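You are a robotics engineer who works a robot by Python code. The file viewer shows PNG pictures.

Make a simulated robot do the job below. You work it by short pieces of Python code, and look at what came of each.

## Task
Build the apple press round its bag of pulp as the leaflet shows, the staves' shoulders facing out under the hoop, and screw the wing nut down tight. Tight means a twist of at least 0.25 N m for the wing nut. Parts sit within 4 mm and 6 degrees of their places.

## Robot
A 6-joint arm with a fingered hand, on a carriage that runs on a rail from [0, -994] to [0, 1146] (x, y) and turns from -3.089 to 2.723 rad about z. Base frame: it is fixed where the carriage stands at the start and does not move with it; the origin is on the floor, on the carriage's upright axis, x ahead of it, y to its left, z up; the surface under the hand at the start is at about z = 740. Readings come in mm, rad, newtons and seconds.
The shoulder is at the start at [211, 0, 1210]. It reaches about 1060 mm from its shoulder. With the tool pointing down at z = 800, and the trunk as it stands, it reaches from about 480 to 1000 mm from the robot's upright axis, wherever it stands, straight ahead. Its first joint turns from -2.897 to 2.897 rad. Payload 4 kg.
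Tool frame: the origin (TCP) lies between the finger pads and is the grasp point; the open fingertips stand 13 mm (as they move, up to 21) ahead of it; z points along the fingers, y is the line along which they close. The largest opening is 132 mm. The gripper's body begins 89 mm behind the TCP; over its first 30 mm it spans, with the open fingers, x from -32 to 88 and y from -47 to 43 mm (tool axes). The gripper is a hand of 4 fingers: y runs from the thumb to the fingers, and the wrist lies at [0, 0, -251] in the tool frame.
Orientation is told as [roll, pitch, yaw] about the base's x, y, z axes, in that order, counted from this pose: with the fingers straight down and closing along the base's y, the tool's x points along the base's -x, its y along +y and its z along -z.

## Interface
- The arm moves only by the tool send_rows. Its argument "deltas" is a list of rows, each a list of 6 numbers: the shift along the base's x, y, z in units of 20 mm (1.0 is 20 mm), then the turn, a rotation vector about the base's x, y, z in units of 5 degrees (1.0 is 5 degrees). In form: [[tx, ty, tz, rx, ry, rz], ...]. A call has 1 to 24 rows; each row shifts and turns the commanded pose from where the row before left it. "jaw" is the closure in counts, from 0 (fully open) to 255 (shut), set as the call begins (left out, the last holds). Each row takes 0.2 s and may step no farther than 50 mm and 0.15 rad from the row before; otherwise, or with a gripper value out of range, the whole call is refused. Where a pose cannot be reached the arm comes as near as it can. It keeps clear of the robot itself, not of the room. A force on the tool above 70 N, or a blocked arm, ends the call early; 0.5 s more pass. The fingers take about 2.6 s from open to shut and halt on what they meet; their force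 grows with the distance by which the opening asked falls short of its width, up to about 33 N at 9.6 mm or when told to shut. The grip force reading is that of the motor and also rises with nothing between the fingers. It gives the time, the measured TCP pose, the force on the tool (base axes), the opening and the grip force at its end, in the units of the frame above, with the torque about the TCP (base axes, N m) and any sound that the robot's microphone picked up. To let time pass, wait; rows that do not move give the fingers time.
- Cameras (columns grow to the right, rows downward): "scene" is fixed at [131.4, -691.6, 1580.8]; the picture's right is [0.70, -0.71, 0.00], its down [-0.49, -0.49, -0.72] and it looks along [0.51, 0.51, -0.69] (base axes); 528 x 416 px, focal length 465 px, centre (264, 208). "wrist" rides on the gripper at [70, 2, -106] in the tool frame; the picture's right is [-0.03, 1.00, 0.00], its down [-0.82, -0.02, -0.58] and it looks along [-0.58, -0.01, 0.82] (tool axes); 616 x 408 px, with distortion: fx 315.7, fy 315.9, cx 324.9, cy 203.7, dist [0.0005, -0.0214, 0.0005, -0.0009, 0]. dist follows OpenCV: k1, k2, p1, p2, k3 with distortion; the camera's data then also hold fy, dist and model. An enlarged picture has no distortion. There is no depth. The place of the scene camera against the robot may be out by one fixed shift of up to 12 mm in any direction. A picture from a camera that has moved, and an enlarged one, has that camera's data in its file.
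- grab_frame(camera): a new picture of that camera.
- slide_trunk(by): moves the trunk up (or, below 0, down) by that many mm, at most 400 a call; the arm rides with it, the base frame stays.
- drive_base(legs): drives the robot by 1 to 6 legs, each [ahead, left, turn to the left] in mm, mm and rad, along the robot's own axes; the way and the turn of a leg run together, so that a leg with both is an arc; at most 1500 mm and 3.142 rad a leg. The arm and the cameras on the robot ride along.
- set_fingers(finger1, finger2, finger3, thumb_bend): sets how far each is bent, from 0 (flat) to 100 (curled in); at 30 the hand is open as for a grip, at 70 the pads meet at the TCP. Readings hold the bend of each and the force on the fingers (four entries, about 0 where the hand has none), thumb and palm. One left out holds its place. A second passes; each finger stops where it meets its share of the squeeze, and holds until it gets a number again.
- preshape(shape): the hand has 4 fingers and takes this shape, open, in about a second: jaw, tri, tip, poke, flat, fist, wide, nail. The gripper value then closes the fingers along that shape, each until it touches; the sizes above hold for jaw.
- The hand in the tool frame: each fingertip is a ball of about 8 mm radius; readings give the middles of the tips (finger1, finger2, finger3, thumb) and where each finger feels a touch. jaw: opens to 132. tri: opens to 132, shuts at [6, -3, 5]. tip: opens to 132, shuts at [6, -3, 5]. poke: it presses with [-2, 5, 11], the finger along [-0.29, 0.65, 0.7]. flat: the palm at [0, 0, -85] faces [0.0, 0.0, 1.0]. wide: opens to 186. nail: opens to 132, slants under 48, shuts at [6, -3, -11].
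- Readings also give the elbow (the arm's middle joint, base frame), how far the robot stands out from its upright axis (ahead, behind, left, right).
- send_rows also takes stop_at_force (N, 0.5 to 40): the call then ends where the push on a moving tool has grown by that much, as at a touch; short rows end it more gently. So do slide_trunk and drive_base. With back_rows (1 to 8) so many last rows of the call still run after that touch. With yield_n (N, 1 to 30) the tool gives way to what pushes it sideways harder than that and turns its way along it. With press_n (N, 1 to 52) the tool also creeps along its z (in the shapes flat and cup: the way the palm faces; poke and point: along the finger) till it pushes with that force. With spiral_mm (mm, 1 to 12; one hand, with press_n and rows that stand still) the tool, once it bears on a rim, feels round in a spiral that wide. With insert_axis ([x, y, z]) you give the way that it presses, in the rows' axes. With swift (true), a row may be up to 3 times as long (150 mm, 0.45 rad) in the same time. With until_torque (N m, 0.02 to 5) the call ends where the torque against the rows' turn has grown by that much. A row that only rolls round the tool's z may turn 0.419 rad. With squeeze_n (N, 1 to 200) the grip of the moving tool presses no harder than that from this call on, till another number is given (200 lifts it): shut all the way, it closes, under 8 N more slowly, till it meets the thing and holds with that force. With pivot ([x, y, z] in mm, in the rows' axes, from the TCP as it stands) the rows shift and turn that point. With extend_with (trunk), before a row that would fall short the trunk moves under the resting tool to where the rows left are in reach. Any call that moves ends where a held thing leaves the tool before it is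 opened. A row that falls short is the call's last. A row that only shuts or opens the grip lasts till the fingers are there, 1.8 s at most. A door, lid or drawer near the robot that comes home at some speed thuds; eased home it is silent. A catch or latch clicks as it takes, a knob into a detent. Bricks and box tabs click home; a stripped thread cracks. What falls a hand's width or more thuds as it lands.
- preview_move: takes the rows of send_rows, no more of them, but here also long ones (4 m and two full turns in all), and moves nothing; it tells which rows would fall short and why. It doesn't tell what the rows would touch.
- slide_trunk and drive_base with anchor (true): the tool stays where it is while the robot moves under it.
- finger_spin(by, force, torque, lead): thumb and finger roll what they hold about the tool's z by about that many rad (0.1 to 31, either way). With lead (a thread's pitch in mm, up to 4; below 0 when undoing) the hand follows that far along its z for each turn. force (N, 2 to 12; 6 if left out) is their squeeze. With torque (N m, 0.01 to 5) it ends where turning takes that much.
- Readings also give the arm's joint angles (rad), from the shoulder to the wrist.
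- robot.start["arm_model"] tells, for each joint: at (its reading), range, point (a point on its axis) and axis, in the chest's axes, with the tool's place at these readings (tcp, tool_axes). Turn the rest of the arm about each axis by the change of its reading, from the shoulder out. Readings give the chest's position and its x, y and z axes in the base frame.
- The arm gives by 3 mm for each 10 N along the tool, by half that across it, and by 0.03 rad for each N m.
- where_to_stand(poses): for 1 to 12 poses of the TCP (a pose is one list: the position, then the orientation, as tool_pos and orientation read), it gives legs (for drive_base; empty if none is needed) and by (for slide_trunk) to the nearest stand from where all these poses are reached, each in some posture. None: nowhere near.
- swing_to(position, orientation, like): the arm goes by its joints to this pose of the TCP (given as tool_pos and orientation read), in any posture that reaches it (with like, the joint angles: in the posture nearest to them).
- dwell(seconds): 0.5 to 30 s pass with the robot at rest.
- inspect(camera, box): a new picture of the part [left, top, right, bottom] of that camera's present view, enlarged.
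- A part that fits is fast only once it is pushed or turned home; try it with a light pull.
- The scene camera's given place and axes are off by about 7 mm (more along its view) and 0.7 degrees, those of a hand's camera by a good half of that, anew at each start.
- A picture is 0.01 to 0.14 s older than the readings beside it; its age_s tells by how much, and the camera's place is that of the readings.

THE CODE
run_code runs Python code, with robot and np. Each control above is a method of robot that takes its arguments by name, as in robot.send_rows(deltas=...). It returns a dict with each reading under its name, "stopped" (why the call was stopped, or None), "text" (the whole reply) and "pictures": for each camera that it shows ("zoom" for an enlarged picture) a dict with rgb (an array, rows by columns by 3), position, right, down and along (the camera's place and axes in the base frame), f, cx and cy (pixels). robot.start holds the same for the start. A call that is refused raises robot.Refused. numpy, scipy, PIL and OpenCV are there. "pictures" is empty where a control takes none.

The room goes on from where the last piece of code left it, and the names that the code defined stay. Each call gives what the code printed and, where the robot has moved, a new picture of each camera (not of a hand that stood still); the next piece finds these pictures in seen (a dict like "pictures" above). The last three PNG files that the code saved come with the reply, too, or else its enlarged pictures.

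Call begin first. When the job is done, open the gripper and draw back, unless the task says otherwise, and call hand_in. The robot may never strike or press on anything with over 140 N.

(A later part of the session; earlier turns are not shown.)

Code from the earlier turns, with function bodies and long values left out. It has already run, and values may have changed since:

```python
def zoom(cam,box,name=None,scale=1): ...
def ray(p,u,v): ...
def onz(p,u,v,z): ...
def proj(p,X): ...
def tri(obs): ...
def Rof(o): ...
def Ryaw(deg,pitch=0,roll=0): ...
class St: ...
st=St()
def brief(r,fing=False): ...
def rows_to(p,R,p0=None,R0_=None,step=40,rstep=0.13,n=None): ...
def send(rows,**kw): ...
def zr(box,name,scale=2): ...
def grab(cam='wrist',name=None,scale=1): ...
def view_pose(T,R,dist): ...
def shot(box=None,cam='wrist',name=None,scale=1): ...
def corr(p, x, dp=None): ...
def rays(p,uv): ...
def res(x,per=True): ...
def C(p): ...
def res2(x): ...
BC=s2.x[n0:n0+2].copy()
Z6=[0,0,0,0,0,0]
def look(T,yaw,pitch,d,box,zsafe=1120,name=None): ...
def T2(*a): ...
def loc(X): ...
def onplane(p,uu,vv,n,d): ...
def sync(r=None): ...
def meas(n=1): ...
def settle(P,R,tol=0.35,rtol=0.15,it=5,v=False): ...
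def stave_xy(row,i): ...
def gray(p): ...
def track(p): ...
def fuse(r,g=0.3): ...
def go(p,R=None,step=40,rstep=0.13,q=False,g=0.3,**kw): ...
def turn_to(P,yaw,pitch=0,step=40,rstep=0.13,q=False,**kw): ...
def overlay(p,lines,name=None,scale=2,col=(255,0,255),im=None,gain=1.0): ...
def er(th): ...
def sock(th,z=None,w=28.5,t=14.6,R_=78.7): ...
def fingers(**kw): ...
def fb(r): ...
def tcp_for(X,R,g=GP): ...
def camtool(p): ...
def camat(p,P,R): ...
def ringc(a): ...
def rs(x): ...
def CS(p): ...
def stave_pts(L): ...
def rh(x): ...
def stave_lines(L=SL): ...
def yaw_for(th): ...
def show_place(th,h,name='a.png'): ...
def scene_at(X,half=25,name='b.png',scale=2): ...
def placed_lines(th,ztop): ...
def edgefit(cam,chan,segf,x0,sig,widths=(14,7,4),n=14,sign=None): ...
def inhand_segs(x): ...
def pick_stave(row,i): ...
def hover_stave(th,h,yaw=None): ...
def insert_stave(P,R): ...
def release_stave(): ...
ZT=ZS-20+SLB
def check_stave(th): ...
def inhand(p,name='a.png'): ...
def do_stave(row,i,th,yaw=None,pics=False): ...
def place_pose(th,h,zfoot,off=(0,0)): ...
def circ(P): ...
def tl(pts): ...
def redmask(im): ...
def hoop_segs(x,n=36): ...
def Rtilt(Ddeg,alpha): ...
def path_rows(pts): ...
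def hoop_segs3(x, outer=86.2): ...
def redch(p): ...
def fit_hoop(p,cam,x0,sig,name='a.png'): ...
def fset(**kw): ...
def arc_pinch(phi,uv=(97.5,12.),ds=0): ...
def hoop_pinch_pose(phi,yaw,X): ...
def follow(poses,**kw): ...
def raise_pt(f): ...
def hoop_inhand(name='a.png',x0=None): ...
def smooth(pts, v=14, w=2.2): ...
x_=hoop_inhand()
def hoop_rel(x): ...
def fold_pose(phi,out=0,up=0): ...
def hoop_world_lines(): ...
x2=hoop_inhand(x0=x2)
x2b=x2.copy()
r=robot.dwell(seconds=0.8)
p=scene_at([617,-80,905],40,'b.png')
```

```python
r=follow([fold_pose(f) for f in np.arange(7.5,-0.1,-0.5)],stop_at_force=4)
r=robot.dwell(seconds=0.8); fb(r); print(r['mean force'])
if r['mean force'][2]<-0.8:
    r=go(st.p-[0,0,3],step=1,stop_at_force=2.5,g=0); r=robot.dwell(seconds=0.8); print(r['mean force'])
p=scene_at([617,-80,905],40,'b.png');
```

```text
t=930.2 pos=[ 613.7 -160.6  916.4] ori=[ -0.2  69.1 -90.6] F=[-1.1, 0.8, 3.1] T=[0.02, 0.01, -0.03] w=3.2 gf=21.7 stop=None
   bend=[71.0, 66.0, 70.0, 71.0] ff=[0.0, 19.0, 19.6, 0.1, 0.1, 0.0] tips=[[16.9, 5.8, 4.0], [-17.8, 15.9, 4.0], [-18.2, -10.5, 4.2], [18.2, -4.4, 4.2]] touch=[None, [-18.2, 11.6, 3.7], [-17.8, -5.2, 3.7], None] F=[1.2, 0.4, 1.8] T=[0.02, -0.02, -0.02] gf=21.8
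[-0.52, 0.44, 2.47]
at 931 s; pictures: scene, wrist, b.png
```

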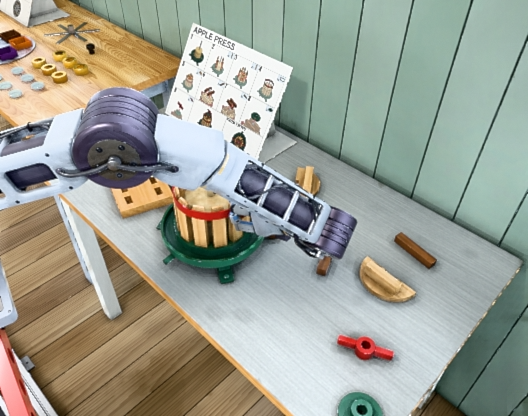

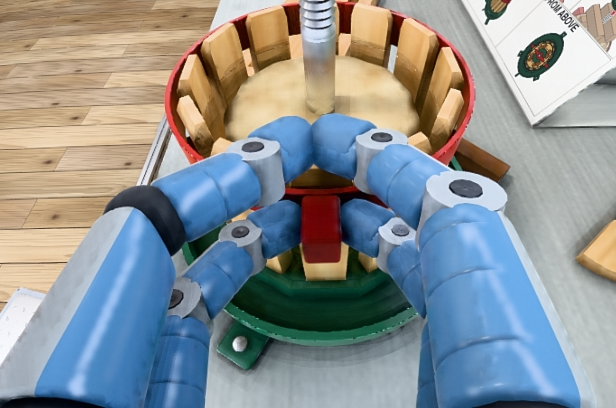

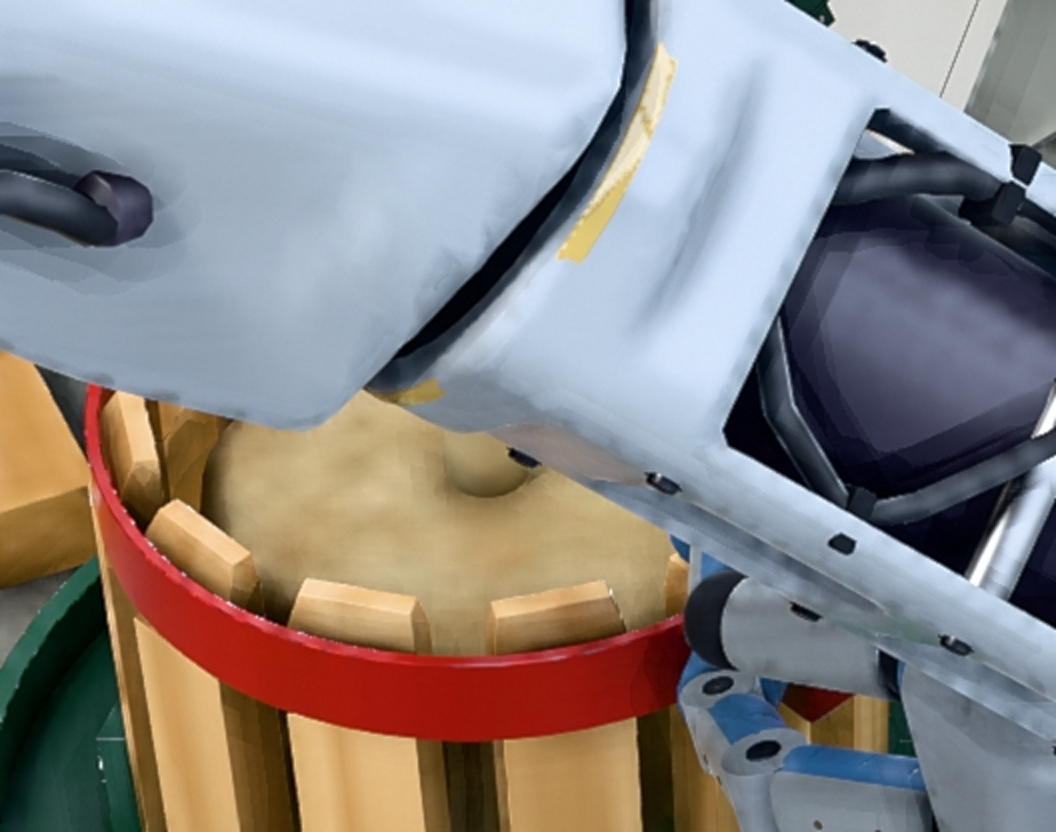

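```python
r=send([Z6],jaw=192); r=robot.dwell(seconds=0.6); fb(r)
go(st.p+[0,-22,8],step=5,stop_at_force=4); go(st.p+[0,-10,90],step=20,q=True)
go([617,-230,1080],Ryaw(-90,35),rstep=0.1,q=True); send([Z6],jaw=0)
R=Ryaw(-90,35); Pv=view_pose([*BC,900],R,330); go([Pv[0],-200,Pv[2]],q=True); go(Pv,R)
RING=shot([215,100,435,310]); xr=fit_hoop(RING,C(RING),[*BC,904.5,0,0,90],[10,10,5,.02,.02,10],None)
overlay(C(RING),[L for t in range(0,360,30) for L in placed_lines(t,ZT)[4:]],'a.png');
scene_at([617,-64,880],55,'b.png');
```

```text
bend=[60.0, 60.0, 60.0, 60.0] ff=[0.0, 0.0, 0.1, 0.1, 0.0, 0.0] tips=[[17.8, 24.9, 5.0], [-17.9, 24.5, 5.3], [-18.2, -24.4, 5.0], [18.4, -24.4, 5.5]] touch=None F=[-0.1, -0.1, -0.8] T=[0.0, 0.0, 0.0] gf=0.0
t=934.2 pos=[ 613.3 -180.4  923.4] ori=[ -0.3  68.9 -90.8] F=[-0.4, -0.2, 0.1] T=[0.02, -0.03, -0.02] w=32.7 gf=0.1 stop=None
t=941.2 pos=[ 621.7  -60.4 1101.5] ori=[  0.3  35.1 -89.6] F=[-0.1, -0.3, 0.3] T=[-0.01, -0.02, -0.02] w=132.1 gf=0.0 stop=None
hoop [616.5 -66.3 906.1] [ 0.5 -0.8] 90.2 (98, 0.24, 1.0)
at 942 s; pictures: scene, wrist, a.png, b.png
```

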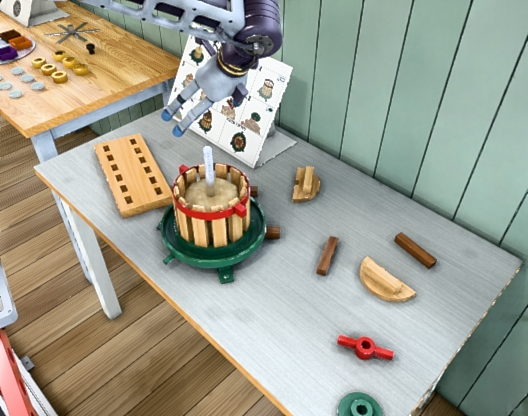

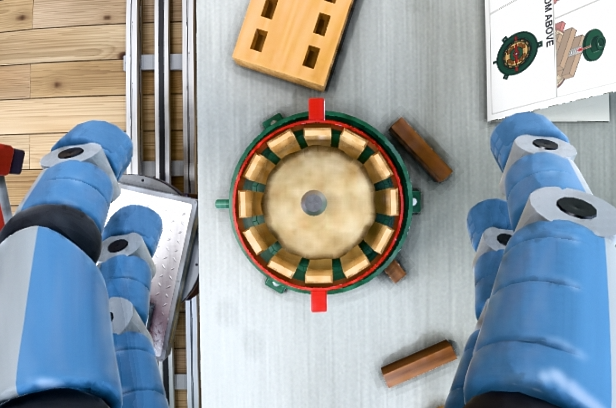

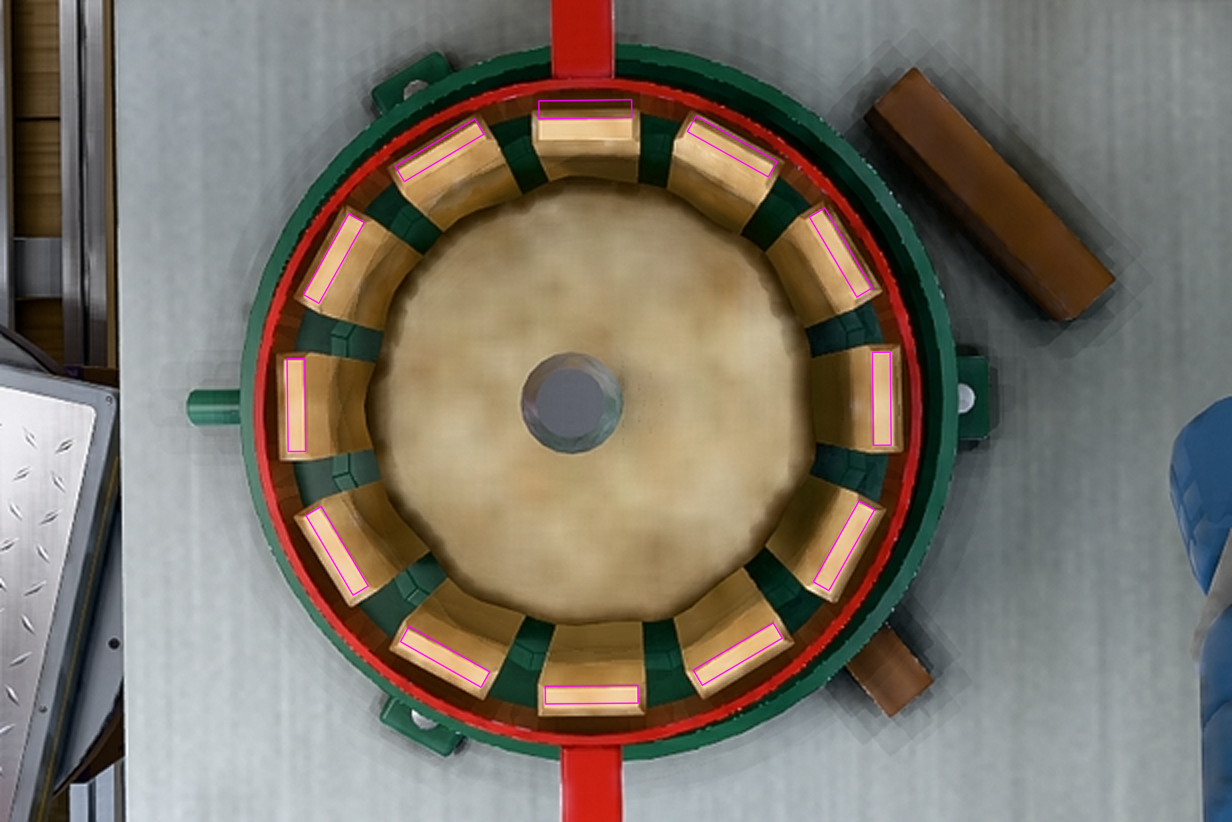

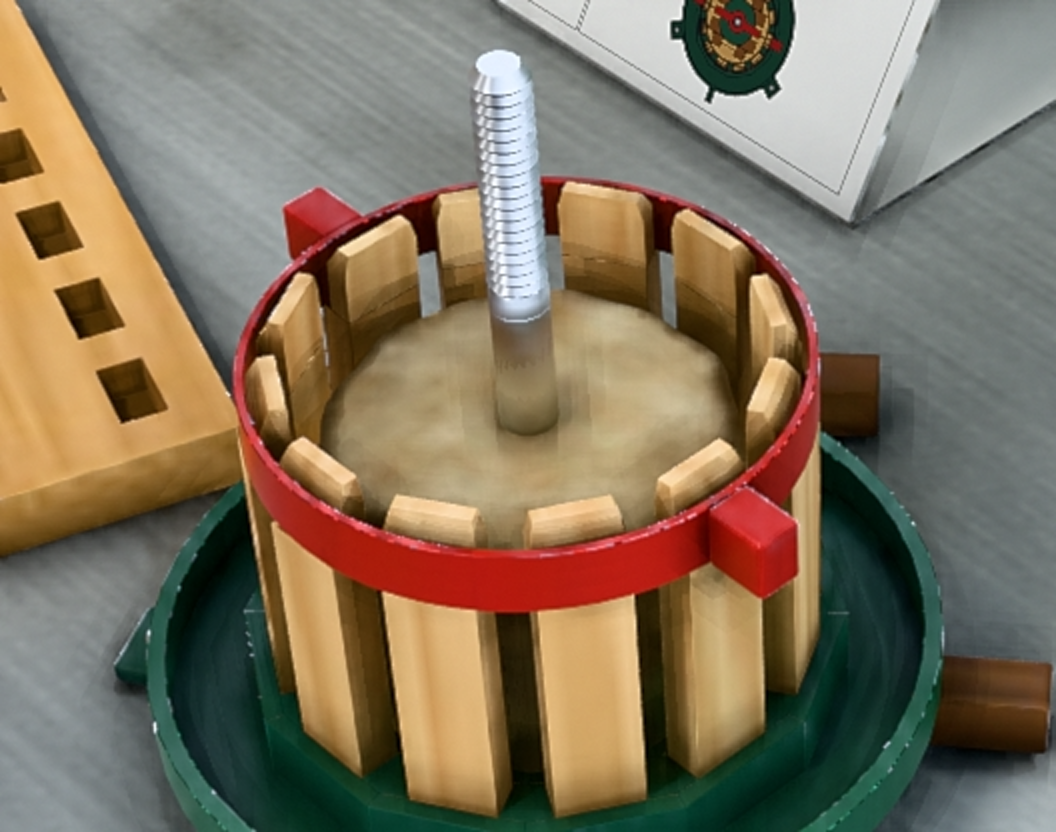

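```python
go([617,0,1120],Ryaw(-90,0),rstep=0.1,q=True); st.yaw=-90
R=Ryaw(-180); GP=np.array([-18,0,4.])
P=tcp_for(np.r_[BC,900]+er(90)*72,R,GP)
turn_to([P[0],P[1],1100],-180,0,q=True)
send([Z6],jaw=175,squeeze_n=24)
fset(finger1=54,thumb_bend=54,finger2=66,finger3=44)
go([P[0],P[1],1040],q=True); go([P[0],P[1],940],step=10,stop_at_force=2.5); r=go(P,step=4,stop_at_force=2.5); assert not r['stopped']
p=shot(name='a.png',scale=2)
for k in range(3):
    r=go(st.p+[0,2.6,0],step=1.3,stop_at_force=4,g=0); r=robot.dwell(seconds=0.6); print(r['mean force'],r['finger forces'],r.get('touch'))
```

```text
bend=[54.0, 66.0, 44.0, 54.0] ff=[0.0, 0.0, 0.0, 0.0, 0.0, 0.0] tips=[[18.2, 34.2, 4.9], [-18.4, 15.6, 4.8], [-17.9, -51.5, 5.9], [18.2, -34.6, 5.0]] touch=None F=[-0.4, 0.1, -0.1] T=[0.01, -0.01, -0.01] gf=0.1
t=955.7 pos=[636.4   8.4 940. ] ori=[ -0.2  -0.1 179.9] F=[0.2, -1.1, 0.2] T=[0.0, 0.01, -0.04] w=53.8 gf=0.0 stop=None
t=958.1 pos=[635.9   7.9 903.7] ori=[ -0.2  -0.1 179.9] F=[-0.3, -0.2, 0.8] T=[0.04, 0.03, -0.01] w=53.8 gf=0.0 stop=None
t=959.4 pos=[635.4  11.1 904.8] ori=[  0.2   0.5 179.9] F=[0.4, -0.8, -0.1] T=[-0.02, 0.05, 0.02] w=53.8 gf=0.2 stop=None
[-0.06, 0.05, 0.44] [0.0, 0.2, 0.0, 0.1, 0.1, 0.0] None
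t=960.7 pos=[634.4  13.4 904. ] ori=[  0.2   0.5 179.9] F=[-0.1, -0.4, -0.7] T=[0.03, -0.03, -0.04] w=53.8 gf=0.4 stop=None
[-0.04, -0.09, 0.14] [0.0, 0.4, 0.0, 0.0, 0.0, 0.0] None
t=962.2 pos=[634.5  16.4 902.3] ori=[  0.2   0.5 179.9] F=[-0.7, -0.9, -0.6] T=[0.0, -0.03, -0.01] w=53.8 gf=0.3 stop=None
[-0.42, -0.62, 0.04] [0.0, 0.3, 0.0, 0.1, 0.1, 0.1] [None, [-19.1, 7.2, 5.4], None, None]
at 963 s; pictures: scene, wrist, a.png
```

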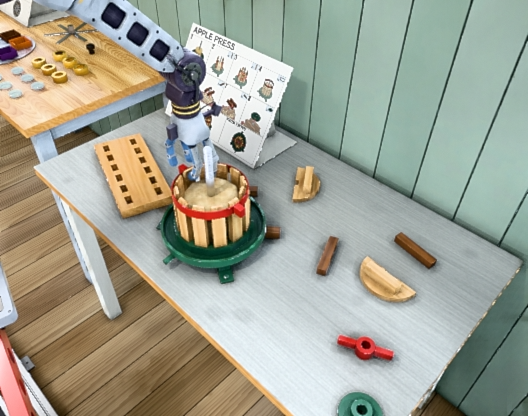

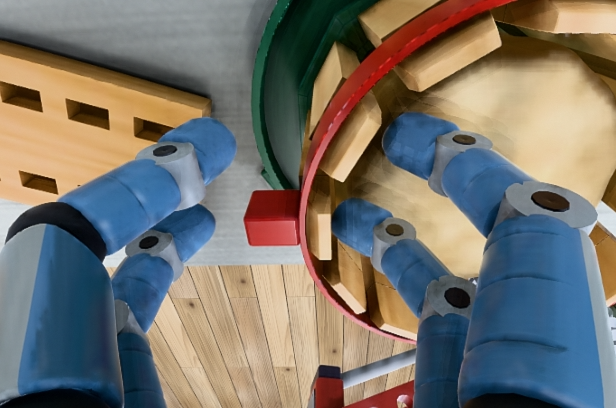

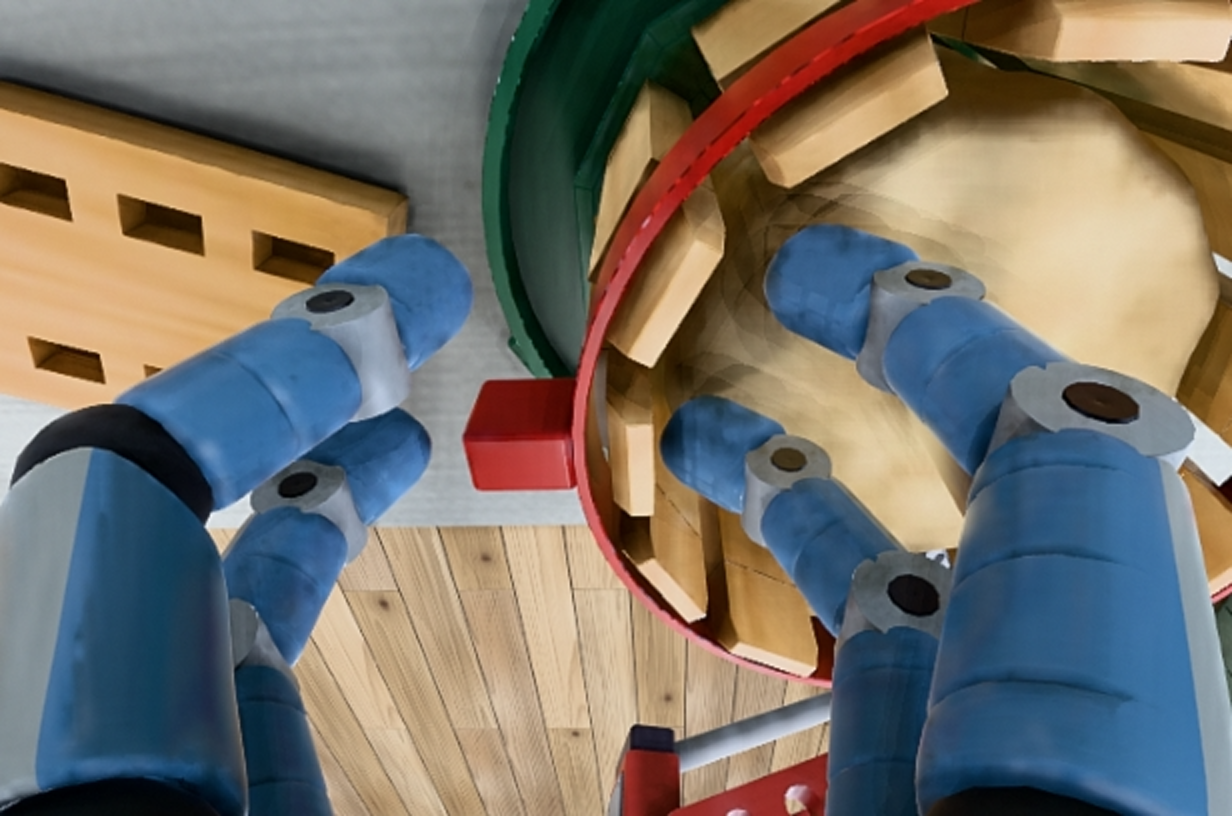

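```python
go(st.p+[0,-4,0],step=2,g=0,q=True); go(st.p+[0,0,40],step=8,stop_at_force=3,q=True); go([st.p[0],st.p[1],1100],q=True)
send([Z6],jaw=0)
def topview(dist=330,box=[215,100,435,310],yaw=-90):
    if st.p[2]<1090: go([st.p[0],st.p[1],1100],q=True)
    R=Ryaw(yaw,35); Pv=view_pose([*BC,900],R,dist)
    turn_to([Pv[0],Pv[1],max(Pv[2],1110)],yaw,35,q=True,rstep=0.11); go(Pv,R,q=True)
    return shot(box)
RING=topview(); xr=fit_hoop(RING,C(RING),[*BC,904.5,0,0,90],[10,10,.3,.002,.002,10],None)
print('spindle top',onz(C(RING),*proj(C(RING),[*BC,1007.3])[0],1007.3))
overlay(C(RING),[L for t in range(0,360,30) for L in placed_lines(t,ZT)[4:]]+[np.array([np.r_[BC,1007.3]+6.5*er(a) for a in range(0,361,15)])],'a.png');
```

```text
hoop [616.5 -63.9 906.3] [ 0. -0.] 89.7 (98, 0.23, 0.94)
spindle top [ 617.1  -63.8 1007.3]
at 973 s; pictures: scene, wrist, a.png
```

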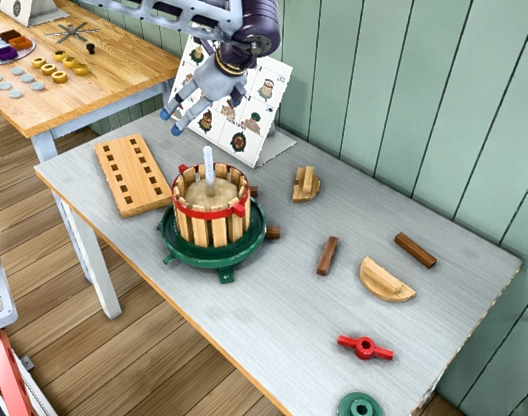

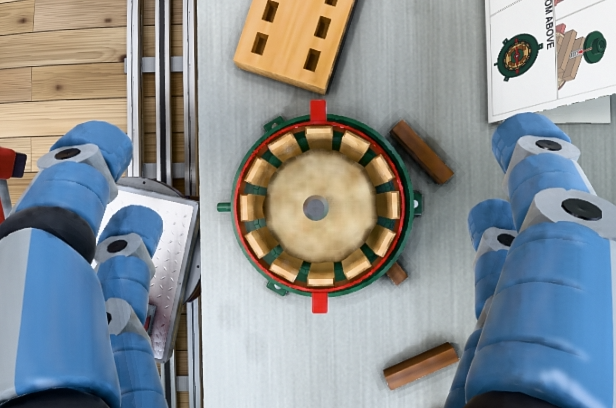

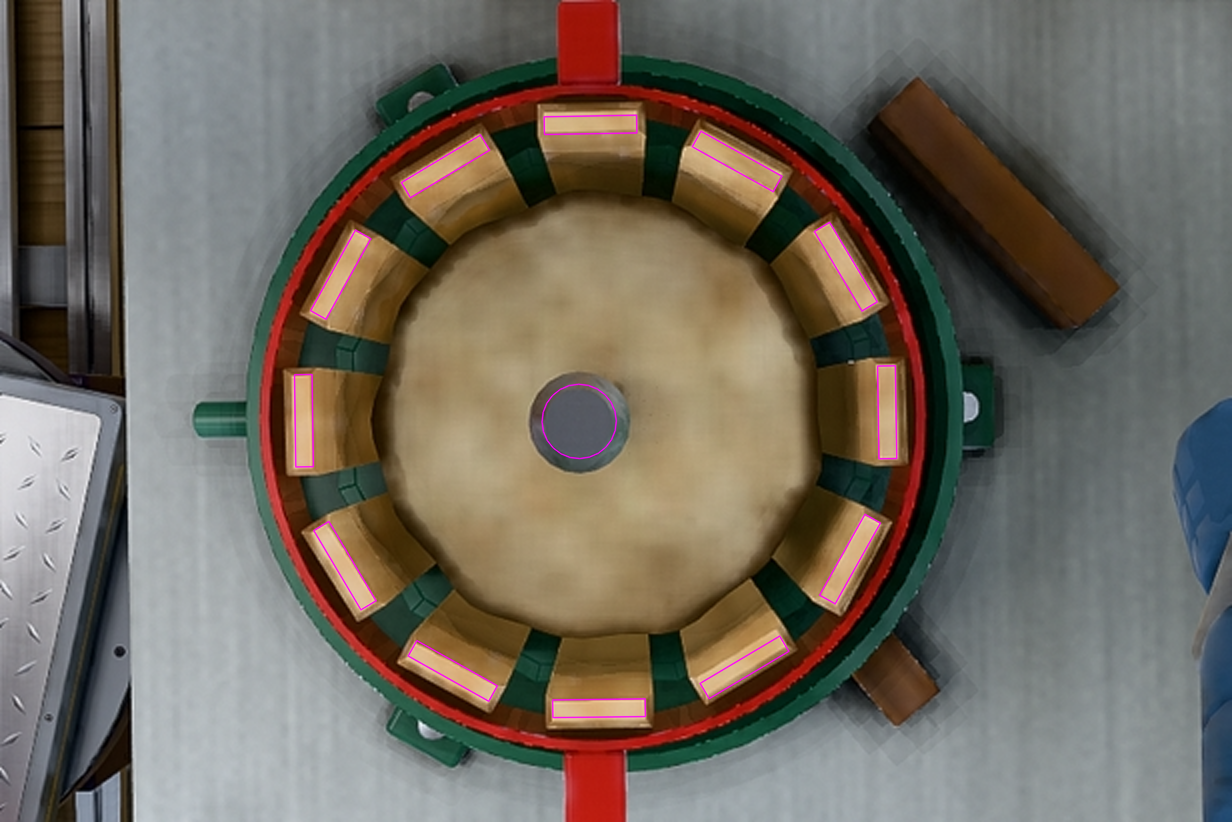

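```python
go([640,-120,1120],Ryaw(-90,0),rstep=0.11,q=True)
hd=st.last['robot x, y, heading'][2]
r=robot.drive_base(legs=[[-197*np.sin(hd),-197*np.cos(hd),0]],anchor=True); st.last=r; print(r['stopped'],r['robot x, y, heading'],r['chest position'])
r=robot.drive_base(legs=[[0,0,0.785-hd]],anchor=True); st.last=r; brief(r,True); print(r['robot x, y, heading'],r['chest position'])
sync(); go([680,-150,1110],g=0.5,q=True); go([720,-160,1100],g=0.4,q=True)
def lookat(T,yaw,pitch,d,box=[175,95,475,305],name=None,zsafe=1080):
    R=Ryaw(yaw,pitch); P=view_pose(T,R,d); zs=max(zsafe,P[2])
    if st.p[2]<zs-1: go([st.p[0],st.p[1],zs],q=True)
    r=robot.preview_move(deltas=path_rows([(P,R)])) if abs(yaw-st.yaw)<150 else None
    if r is not None and 'short' in r['text']: print(r['text'][:200])
    turn_to([P[0],P[1],zs],yaw,pitch,q=True,rstep=0.11); go(P,R)
    return shot(box,name=name,scale=2)
V1=lookat([835,-50,750],0,20,400,name='a.png')
V2=lookat([830,-400,750],0,20,400,name='b.png')
```

```text
None [-1.2, -404.0, 1.343] [62.9, -126.0, 1090.1]
t=984.4 pos=[ 633.8 -107.4 1120.8] ori=[  0.3  -0.3 -89. ] F=[0.2, -0.4, -0.3] T=[0.0, 0.0, -0.01] w=131.9 gf=0.1 stop=None
   bend=[30.0, 30.0, 30.0, 30.0] ff=[0.0, 0.1, 0.1, 0.0, 0.0, 0.1] tips=[[18.3, 73.8, 5.7], [-18.0, 74.4, 4.9], [-18.1, -74.0, 4.4], [17.7, -73.6, 4.8]] q=[0.597, 0.129, 0.0, 1.911, -0.007, 1.098, 0.194]
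[-1.4, -396.8, 0.807] [194.4, -197.9, 1090.5]
t=990.6 pos=[ 761.3  -45.7 1012. ] ori=[ 0.1 19.8  0.1] F=[-0.2, -1.2, 0.8] T=[-0.02, -0.01, 0.01] w=131.9 gf=0.0 stop=None
t=994.9 pos=[ 752.9 -396.1 1010.6] ori=[ 0.  20.2 -0.1] F=[0.8, 0.4, 0.0] T=[0.0, -0.01, 0.02] w=131.9 gf=0.0 stop=None
at 995 s; pictures: scene, wrist, a.png, b.png
```

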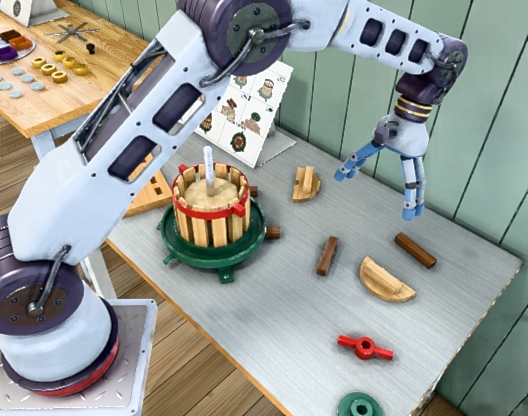

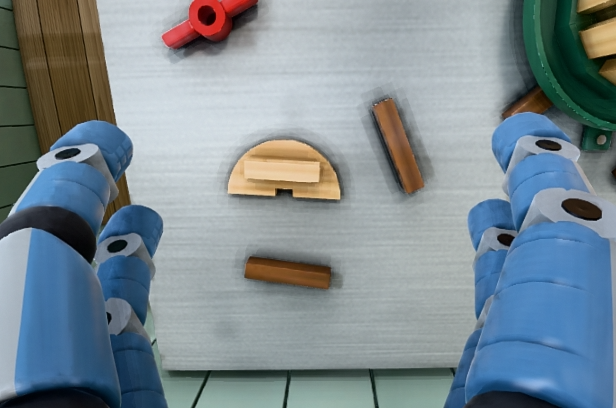

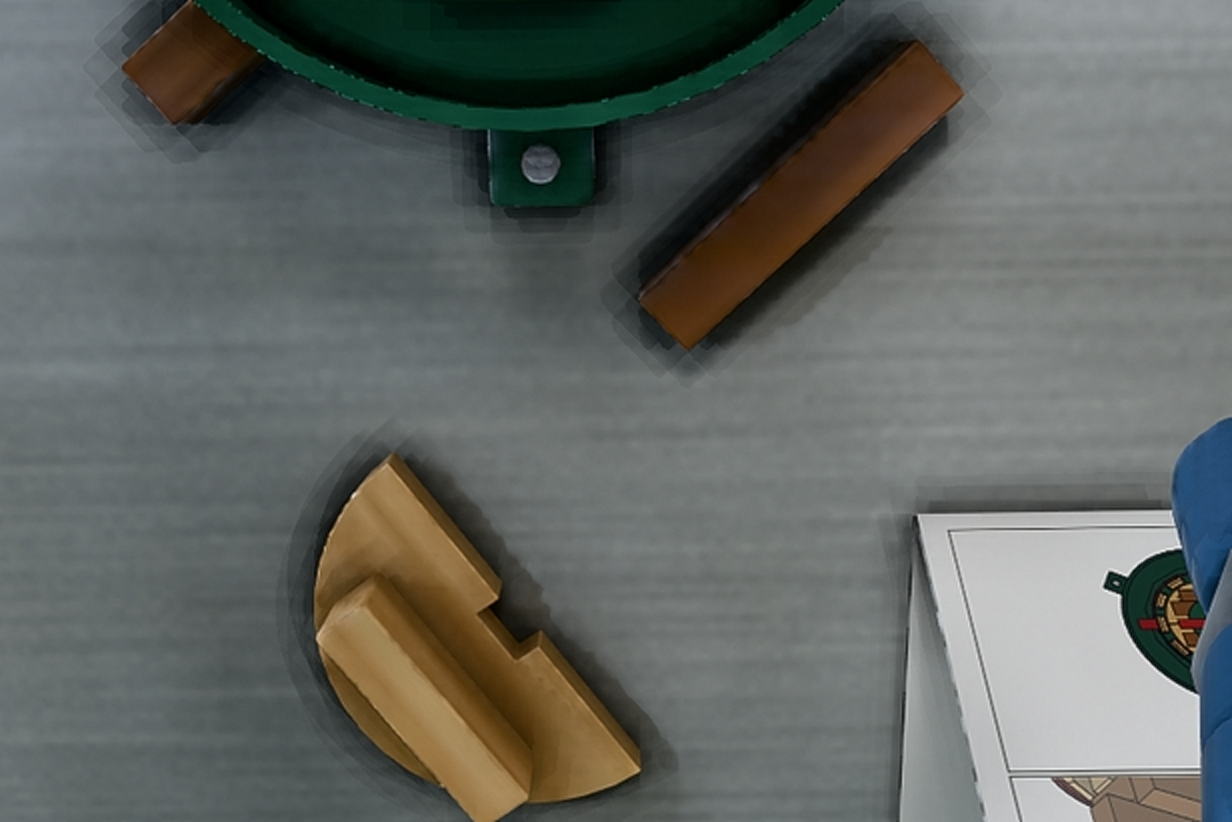

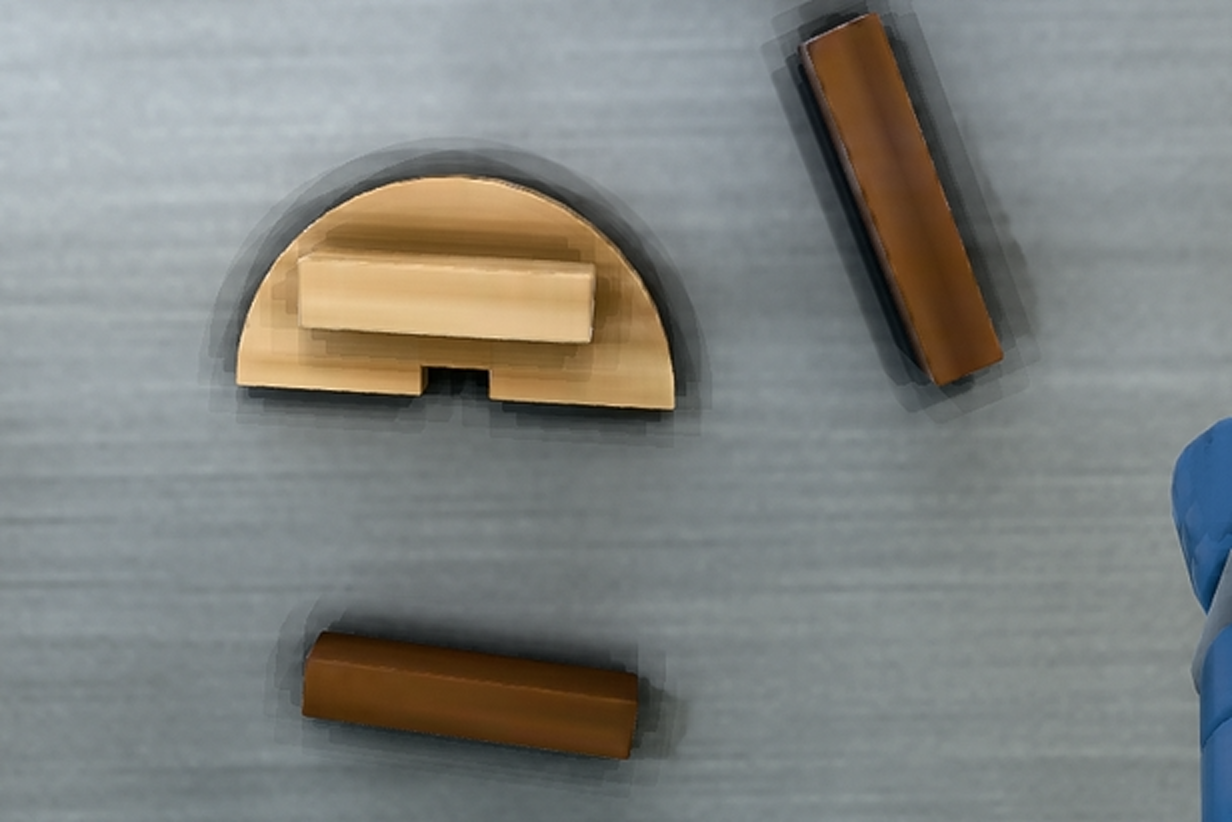

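```python
V3=lookat([830,-390,750],-100,0,400,name='a.png')
V4=lookat([820,-70,750],-230,8,400,name='b.png')
```

```text
t=1001.2 pos=[ 864.4 -232.3  970.7] ori=[  -0.2   -0.3 -100. ] F=[0.1, -0.1, 0.5] T=[-0.02, 0.01, 0.04] w=131.9 gf=0.1 stop=None
t=1008.6 pos=[ 899.  -173.1  990.6] ori=[ -0.1   8.  129.9] F=[0.3, 0.3, -0.6] T=[-0.01, 0.01, 0.01] w=131.9 gf=0.1 stop=None
at 1009 s; pictures: scene, wrist, a.png, b.png
```

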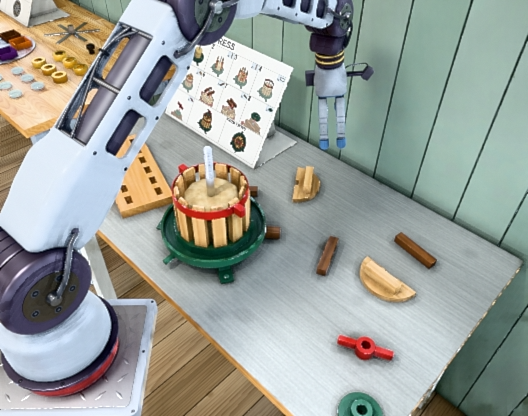

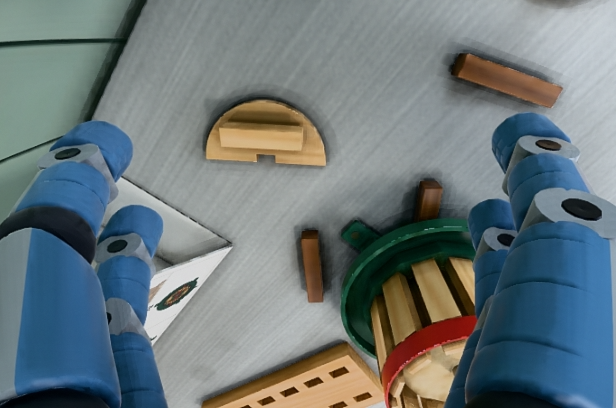

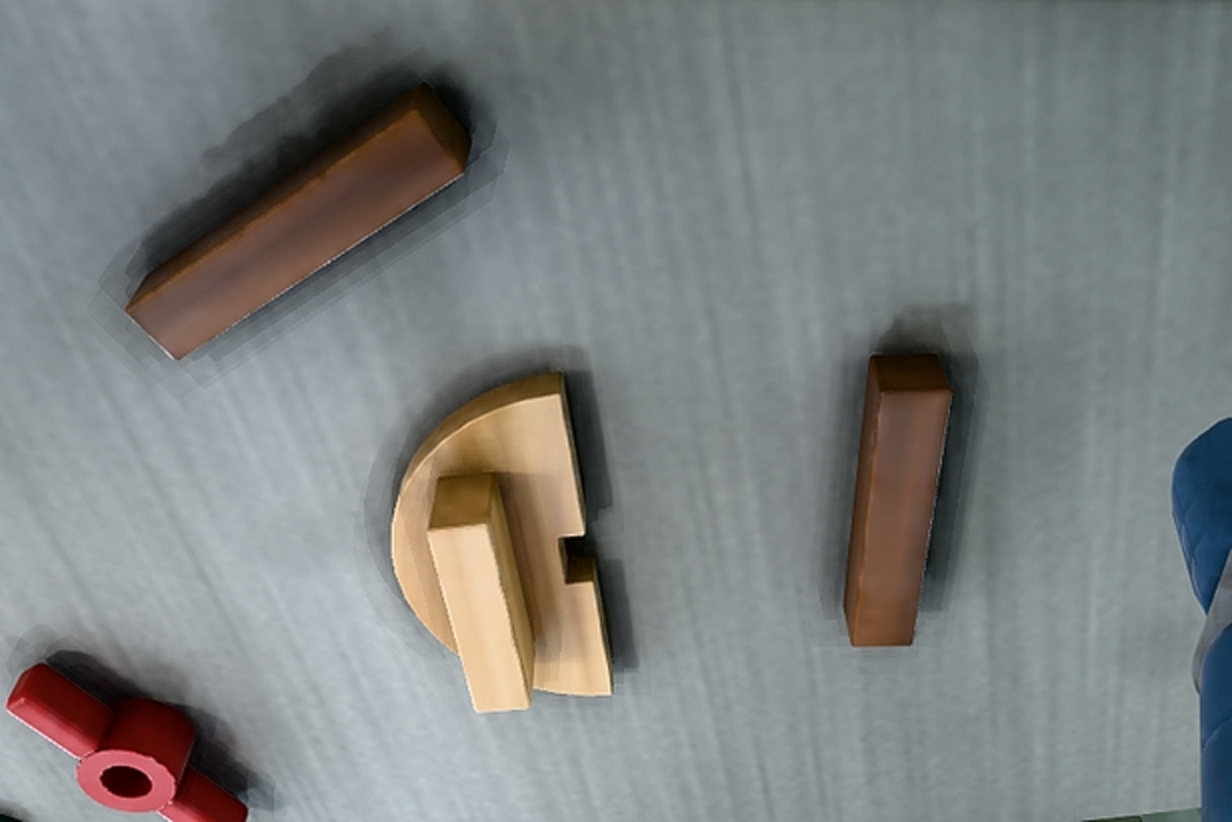

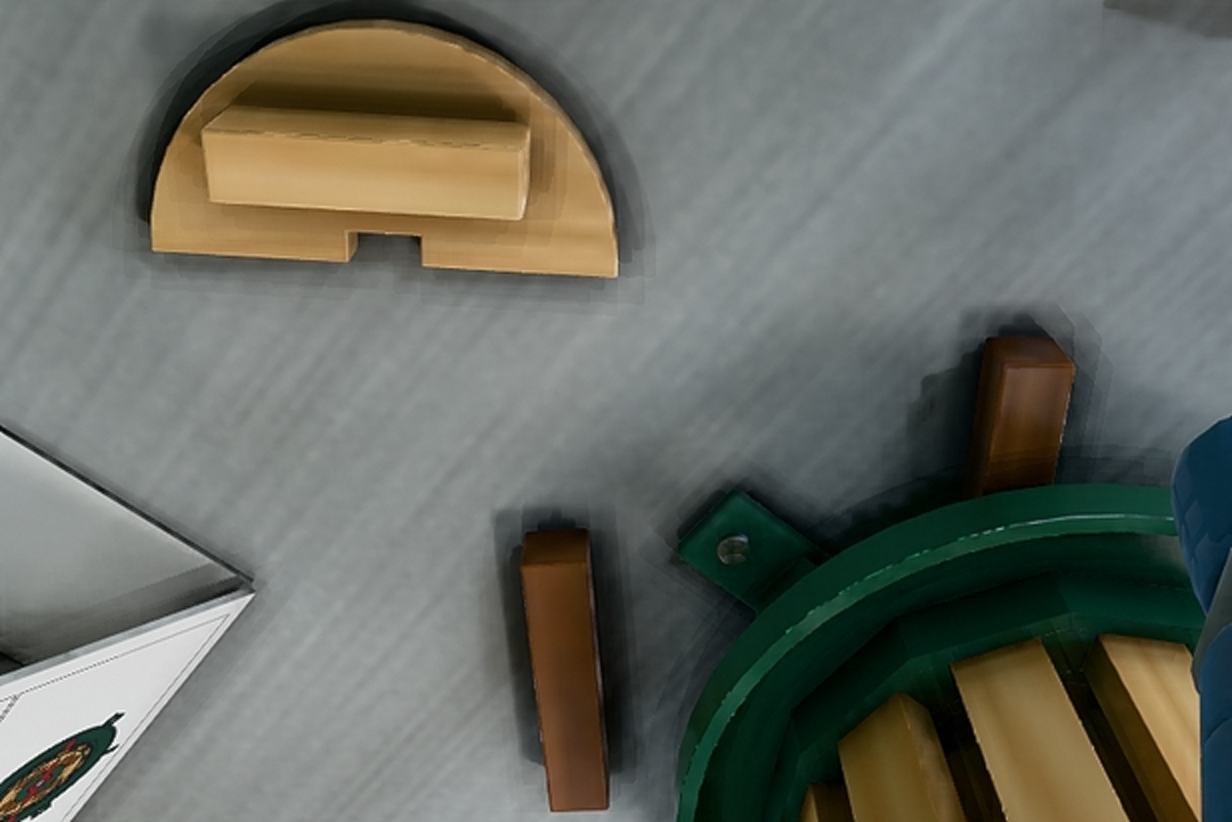

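```python
v1,v2,v3,v4=[C(p_) for p_ in (V1,V2,V3,V4)]
def tp(n,*a):
    X,e=T2(*a); print(n,X,e); return X
# half plate 2
h2c=[tp('h2 corner +y',(v2,674,409),(v3,559,393)),tp('h2 corner -y',(v2,237,384),(v3,612,695))]
h2h=[tp('hdl',(v2,595,266),(v3,429,530)),tp('hdl',(v2,591,343),(v3,489,524)),tp('hdl',(v2,301,327),(v3,528,709)),tp('hdl',(v2,299,259),(v3,477,712))]
h2n=[tp('notch',(v2,489,399),(v3,584,535)),tp('notch',(v2,421,395),(v3,592,581)),tp('notch',(v2,489,370),(v3,559,538))]
# half plate 1
h1c=[tp('h1 corner',(v1,389,461),(v4,617,277)),tp('h1 corner',(v1,641,771),(v4,153,250))]
h1h=[tp('hdl',(v1,316,638),(v4,523,148)),tp('hdl',(v1,359,604),(v4,519,219)),tp('hdl',(v1,529,801),(v4,211,202))]
# blocks
b1=[tp('b1',(v2,802,45),(v3,178,359)),tp('b1',(v2,874,14),(v3,126,309)),tp('b1',(v2,1002,359),(v3,413,108)),tp('b1',(v2,939,386),(v3,464,173))]
b2=[tp('b2',(v2,636,701),(v3,882,391)),tp('b2',(v2,628,759),(v3,950,390)),tp('b2',(v2,303,715),(v3,912,645)),tp('b2',(v2,305,661),(v3,851,645))]
b4=[tp('b4',(v1,688,349),(v4,523,565)),tp('b4',(v1,640,300),(v4,588,563)),tp('b4',(v1,918,40),(v4,609,808)),tp('b4',(v1,964,95),(v4,551,810))]
b3=[tp('b3',(v1,175,123),(v4,1003,364)),tp('b3',(v1,122,69),(v4,1074,363))]
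```

```text
h2 corner +y [ 821.8 -376.   751.5] [0.16, 0.16]
h2 corner -y [ 811.5 -513.1  752.2] [0.02, 0.02]
hdl [ 774.3 -400.1  777.9] [1.74, 1.74]
hdl [ 794.9 -400.9  779.6] [0.24, 0.24]
hdl [ 788.2 -483.4  781.2] [0.24, 0.24]
hdl [ 769.4 -483.   779.5] [0.25, 0.25]
notch [ 817.5 -434.1  751.9] [0.15, 0.15]
notch [ 815.9 -455.5  751.8] [0.18, 0.18]
notch [ 808.6 -433.9  751.6] [0.17, 0.17]
h1 corner [ 846.6 -116.   752.6] [0.52, 0.52]
h1 corner [958.6 -36.6 753.7] [0.27, 0.27]
hdl [ 894.7 -136.6  781. ] [0.42, 0.42]
hdl [ 883.6 -121.6  782.3] [1.26, 1.26]
hdl [950.9 -73.  782.8] [0.23, 0.23]
b1 [ 712.9 -338.7  757.1] [0.47, 0.47]
b1 [ 705.1 -318.7  758.2] [0.2, 0.2]
b1 [ 805.5 -276.   758.7] [0.6, 0.6]
b1 [ 813.7 -295.4  760.1] [0.05, 0.05]
b2 [ 919.9 -389.5  758.1] [0.11, 0.11]
b2 [ 940.2 -392.4  759.3] [0.17, 0.17]
b2 [ 922.8 -500.   759.3] [0.03, 0.03]
b2 [ 902.3 -497.1  759.1] [0.99, 0.99]
b4 [809.5 -20.7 760.6] [0.34, 0.34]
b4 [793.9 -35.3 761.7] [0.21, 0.21]
b4 [720.5  44.9 760.7] [0.36, 0.36]
b4 [736.1  59.3 760.3] [0.66, 0.66]
b3 [ 740.3 -170.   760.2] [0.78, 0.78]
b3 [ 724.8 -183.5  761.1] [0.47, 0.47]
at 1009 s; pictures: none, as the robot has not moved
```

```python
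def plate_lines(c,a,z0=740.):
    e,t=er(a),er(a+90); o=np.array([c[0],c[1],z0])
    top=[o+68.8*(er(a+b))*1.0-0.5*e+[0,0,12] for b in np.linspace(-89.6,89.6,25)]
    top+= [o+10.7*t+[0,0,12],o+10.7*t+9.4*e+[0,0,12],o-10.7*t+9.4*e+[0,0,12],o-10.7*t+[0,0,12],top[0]]
    hd=[o+r_*e+w*t+[0,0,40] for r_,w in [(25,42),(45,42),(45,-42),(25,-42),(25,42)]]
    return [np.array(top),np.array(hd)]
def plate_segs(x):
    e,t=er(x[3]),er(x[3]+90); o=np.array([x[0],x[1],x[2]]); up=np.array([0,0,12.])
    S=[np.array([o+up+12*t,o+up+67*t]),np.array([o+up-12*t,o+up-67*t])]
    for b in (55,65,75): 
        for s_ in (1,-1): S.append(np.array([o+up-0.5*e+68.8*er(x[3]+s_*b),o+up-0.5*e+68.8*er(x[3]+s_*(b+10))]))
    return S
def woodch(p): im=p['rgb'].astype(float); return 150*(im[...,0]-im[...,2])/(im.sum(2)/3+30)
GP=np.array([-18,0,4.5])
def hover_pick(X,yaw,dz=45,zsafe=1000,**f):
    R=Ryaw(yaw); P=tcp_for(X,R,GP)
    if st.p[2]<zsafe-1: go([st.p[0],st.p[1],zsafe],q=True)
    r=turn_to([P[0],P[1],max(zsafe,st.p[2])],yaw,0,q=True); assert not r['stopped']
    if f: fingers(**f)
    go(P+[0,0,150],q=True); go(P+[0,0,dz+30],q=True,step=25); r=go(P+[0,0,dz],step=10,stop_at_force=3); assert not r['stopped']
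    return P,R
PC=np.array([816.65,-444.55]); PA=175.7
send([Z6],jaw=60,squeeze_n=30)
P,R=hover_pick(np.r_[PC,772]+33.5*er(PA),PA-180,dz=70,finger1=14,thumb_bend=14,finger2=37,finger3=37)
p=shot([170,60,480,270]); cam=camat(p,st.p,st.R)
xp,qual=edgefit(cam,woodch(p),plate_segs,np.array([*PC,740,PA]),np.array([5,5,.01,5]),widths=(10,5,3),n=6); print(xp,qual)
overlay(cam,plate_lines(xp[:2],xp[3]),'a.png'); fb(st.last)
```

```text
t=1023.1 pos=[ 765.7 -439.2  846.7] ori=[ 0.2  0.1 -4.4] F=[-0.1, 0.1, 0.0] T=[0.03, 0.0, 0.01] w=165.8 gf=0.1 stop=None
[ 816.7 -444.1  740.   175.7] (46, 1.27, 0.3)
   bend=[14.0, 37.0, 37.0, 20.0] ff=[0.0, 0.1, 0.0, 0.0, 0.0, 0.1] tips=[[18.6, 90.1, -2.3], [-17.5, 61.4, 5.1], [-18.1, -62.4, 4.4], [18.4, -91.1, -4.2]] touch=None F=[0.2, 0.3, 0.3] T=[0.01, -0.01, 0.0] gf=0.1
at 1024 s; pictures: scene, wrist, a.png
```

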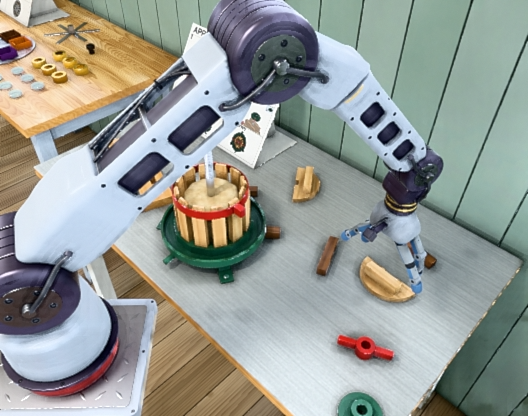

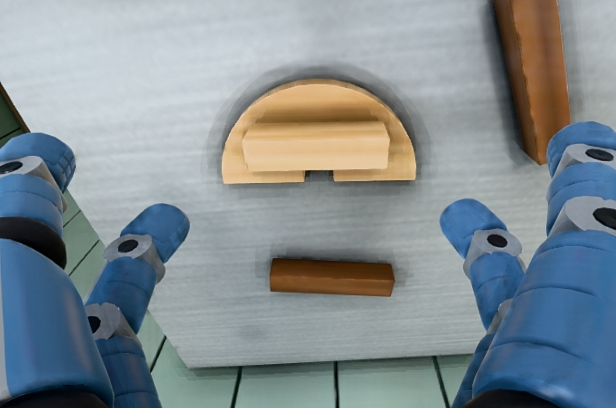

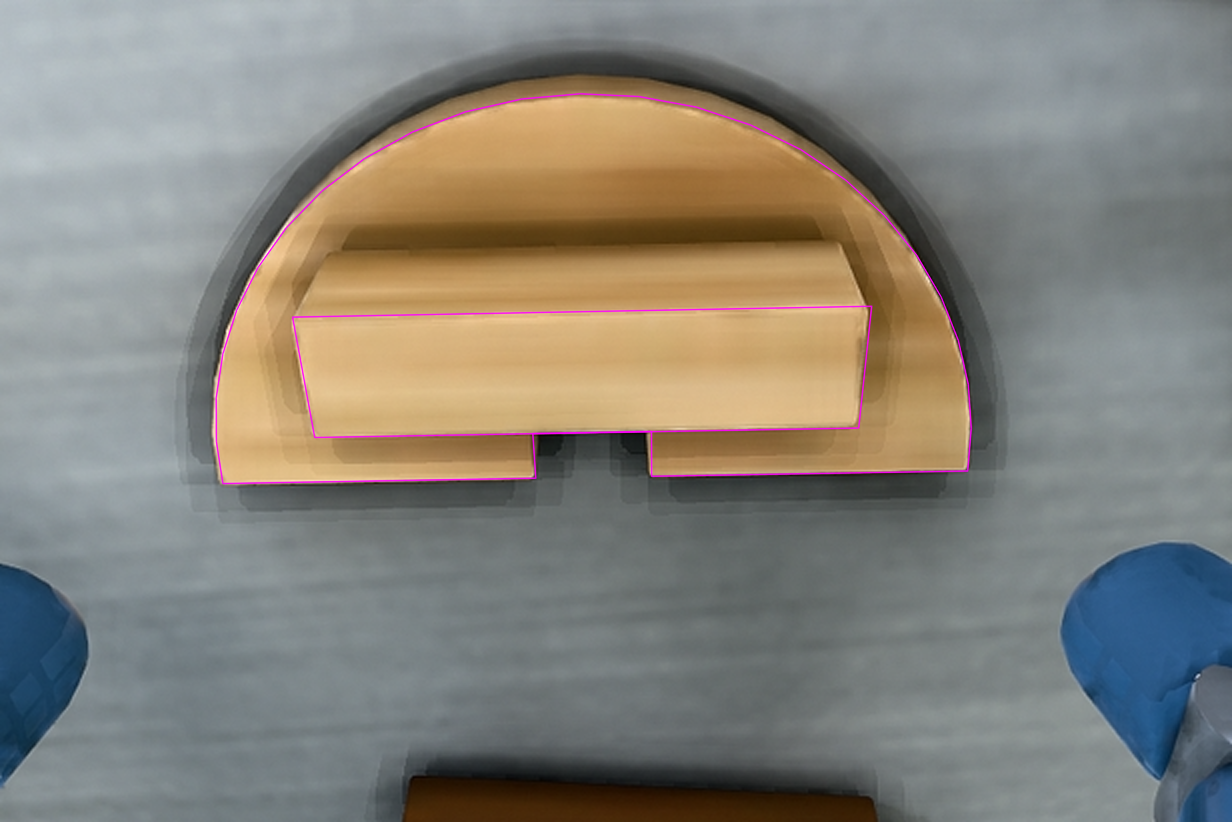

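```python
r=go(P,R,step=5,stop_at_force=3,g=0); assert not r['stopped']
fset(finger2=43,finger3=43); fset(finger2=60,finger3=60)
PGp,RGp=st.p.copy(),st.R.copy()
go(st.p+[0,0,15],step=3,g=0); r=robot.dwell(seconds=1); fb(r); print(r['mean force'])
go(st.p+[0,0,70],step=10)
def plate_inhand(x0,name='a.png'):
    p=shot([130,110,500,356]); cam=camat(p,PGp,RGp); overlay(cam,plate_lines(x0[:2],x0[3],x0[2]),name); return p,cam
p,cam=plate_inhand(xp)
```

```text
t=1027.0 pos=[ 766.5 -439.7  776.1] ori=[ 0.2  0.1 -4.4] F=[0.2, -0.6, -0.1] T=[-0.02, -0.01, -0.04] w=165.8 gf=0.1 stop=None
   bend=[14.0, 43.0, 43.0, 26.0] ff=[0.0, 0.0, 0.1, 0.0, 0.0, 0.0] tips=[[18.6, 90.1, -2.3], [-18.4, 52.9, 5.6], [-17.4, -53.0, 5.3], [18.9, -89.6, -3.4]] touch=None F=[-0.1, 0.1, 0.2] T=[-0.02, 0.0, 0.0] gf=0.0
   bend=[14.0, 46.0, 46.0, 28.0] ff=[0.1, 8.7, 8.8, 0.1, 0.0, 0.0] tips=[[18.6, 90.1, -2.3], [-17.7, 48.2, 4.9], [-17.1, -46.9, 5.6], [18.9, -89.6, -3.4]] touch=[None, [-18.9, 41.6, 4.8], [-18.5, -41.8, 5.7], None] F=[0.6, 0.2, 0.6] T=[0.0, 0.0, 0.04] gf=8.2
t=1031.2 pos=[ 766.3 -439.6  791. ] ori=[ 0.2  0.1 -4.4] F=[0.0, 0.2, -1.0] T=[-0.01, 0.01, -0.01] w=165.6 gf=8.7 stop=None
   bend=[14.0, 46.0, 46.0, 28.0] ff=[0.0, 8.7, 8.7, 0.1, 0.0, 0.0] tips=[[18.6, 90.1, -2.3], [-17.7, 48.2, 4.9], [-17.1, -46.9, 5.6], [18.9, -89.6, -3.4]] touch=[None, [-18.2, 42.0, 5.7], [-18.9, -41.6, 5.7], None] F=[0.4, -0.6, -0.5] T=[0.04, 0.02, -0.02] gf=8.6
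[-0.14, -0.16, -1.13]
t=1034.0 pos=[ 766.7 -440.9  860.5] ori=[ 0.2  0.1 -4.4] F=[0.8, 0.2, -0.4] T=[-0.02, 0.03, -0.02] w=165.6 gf=8.7 stop=None
at 1034 s; pictures: scene, wrist, a.png
```

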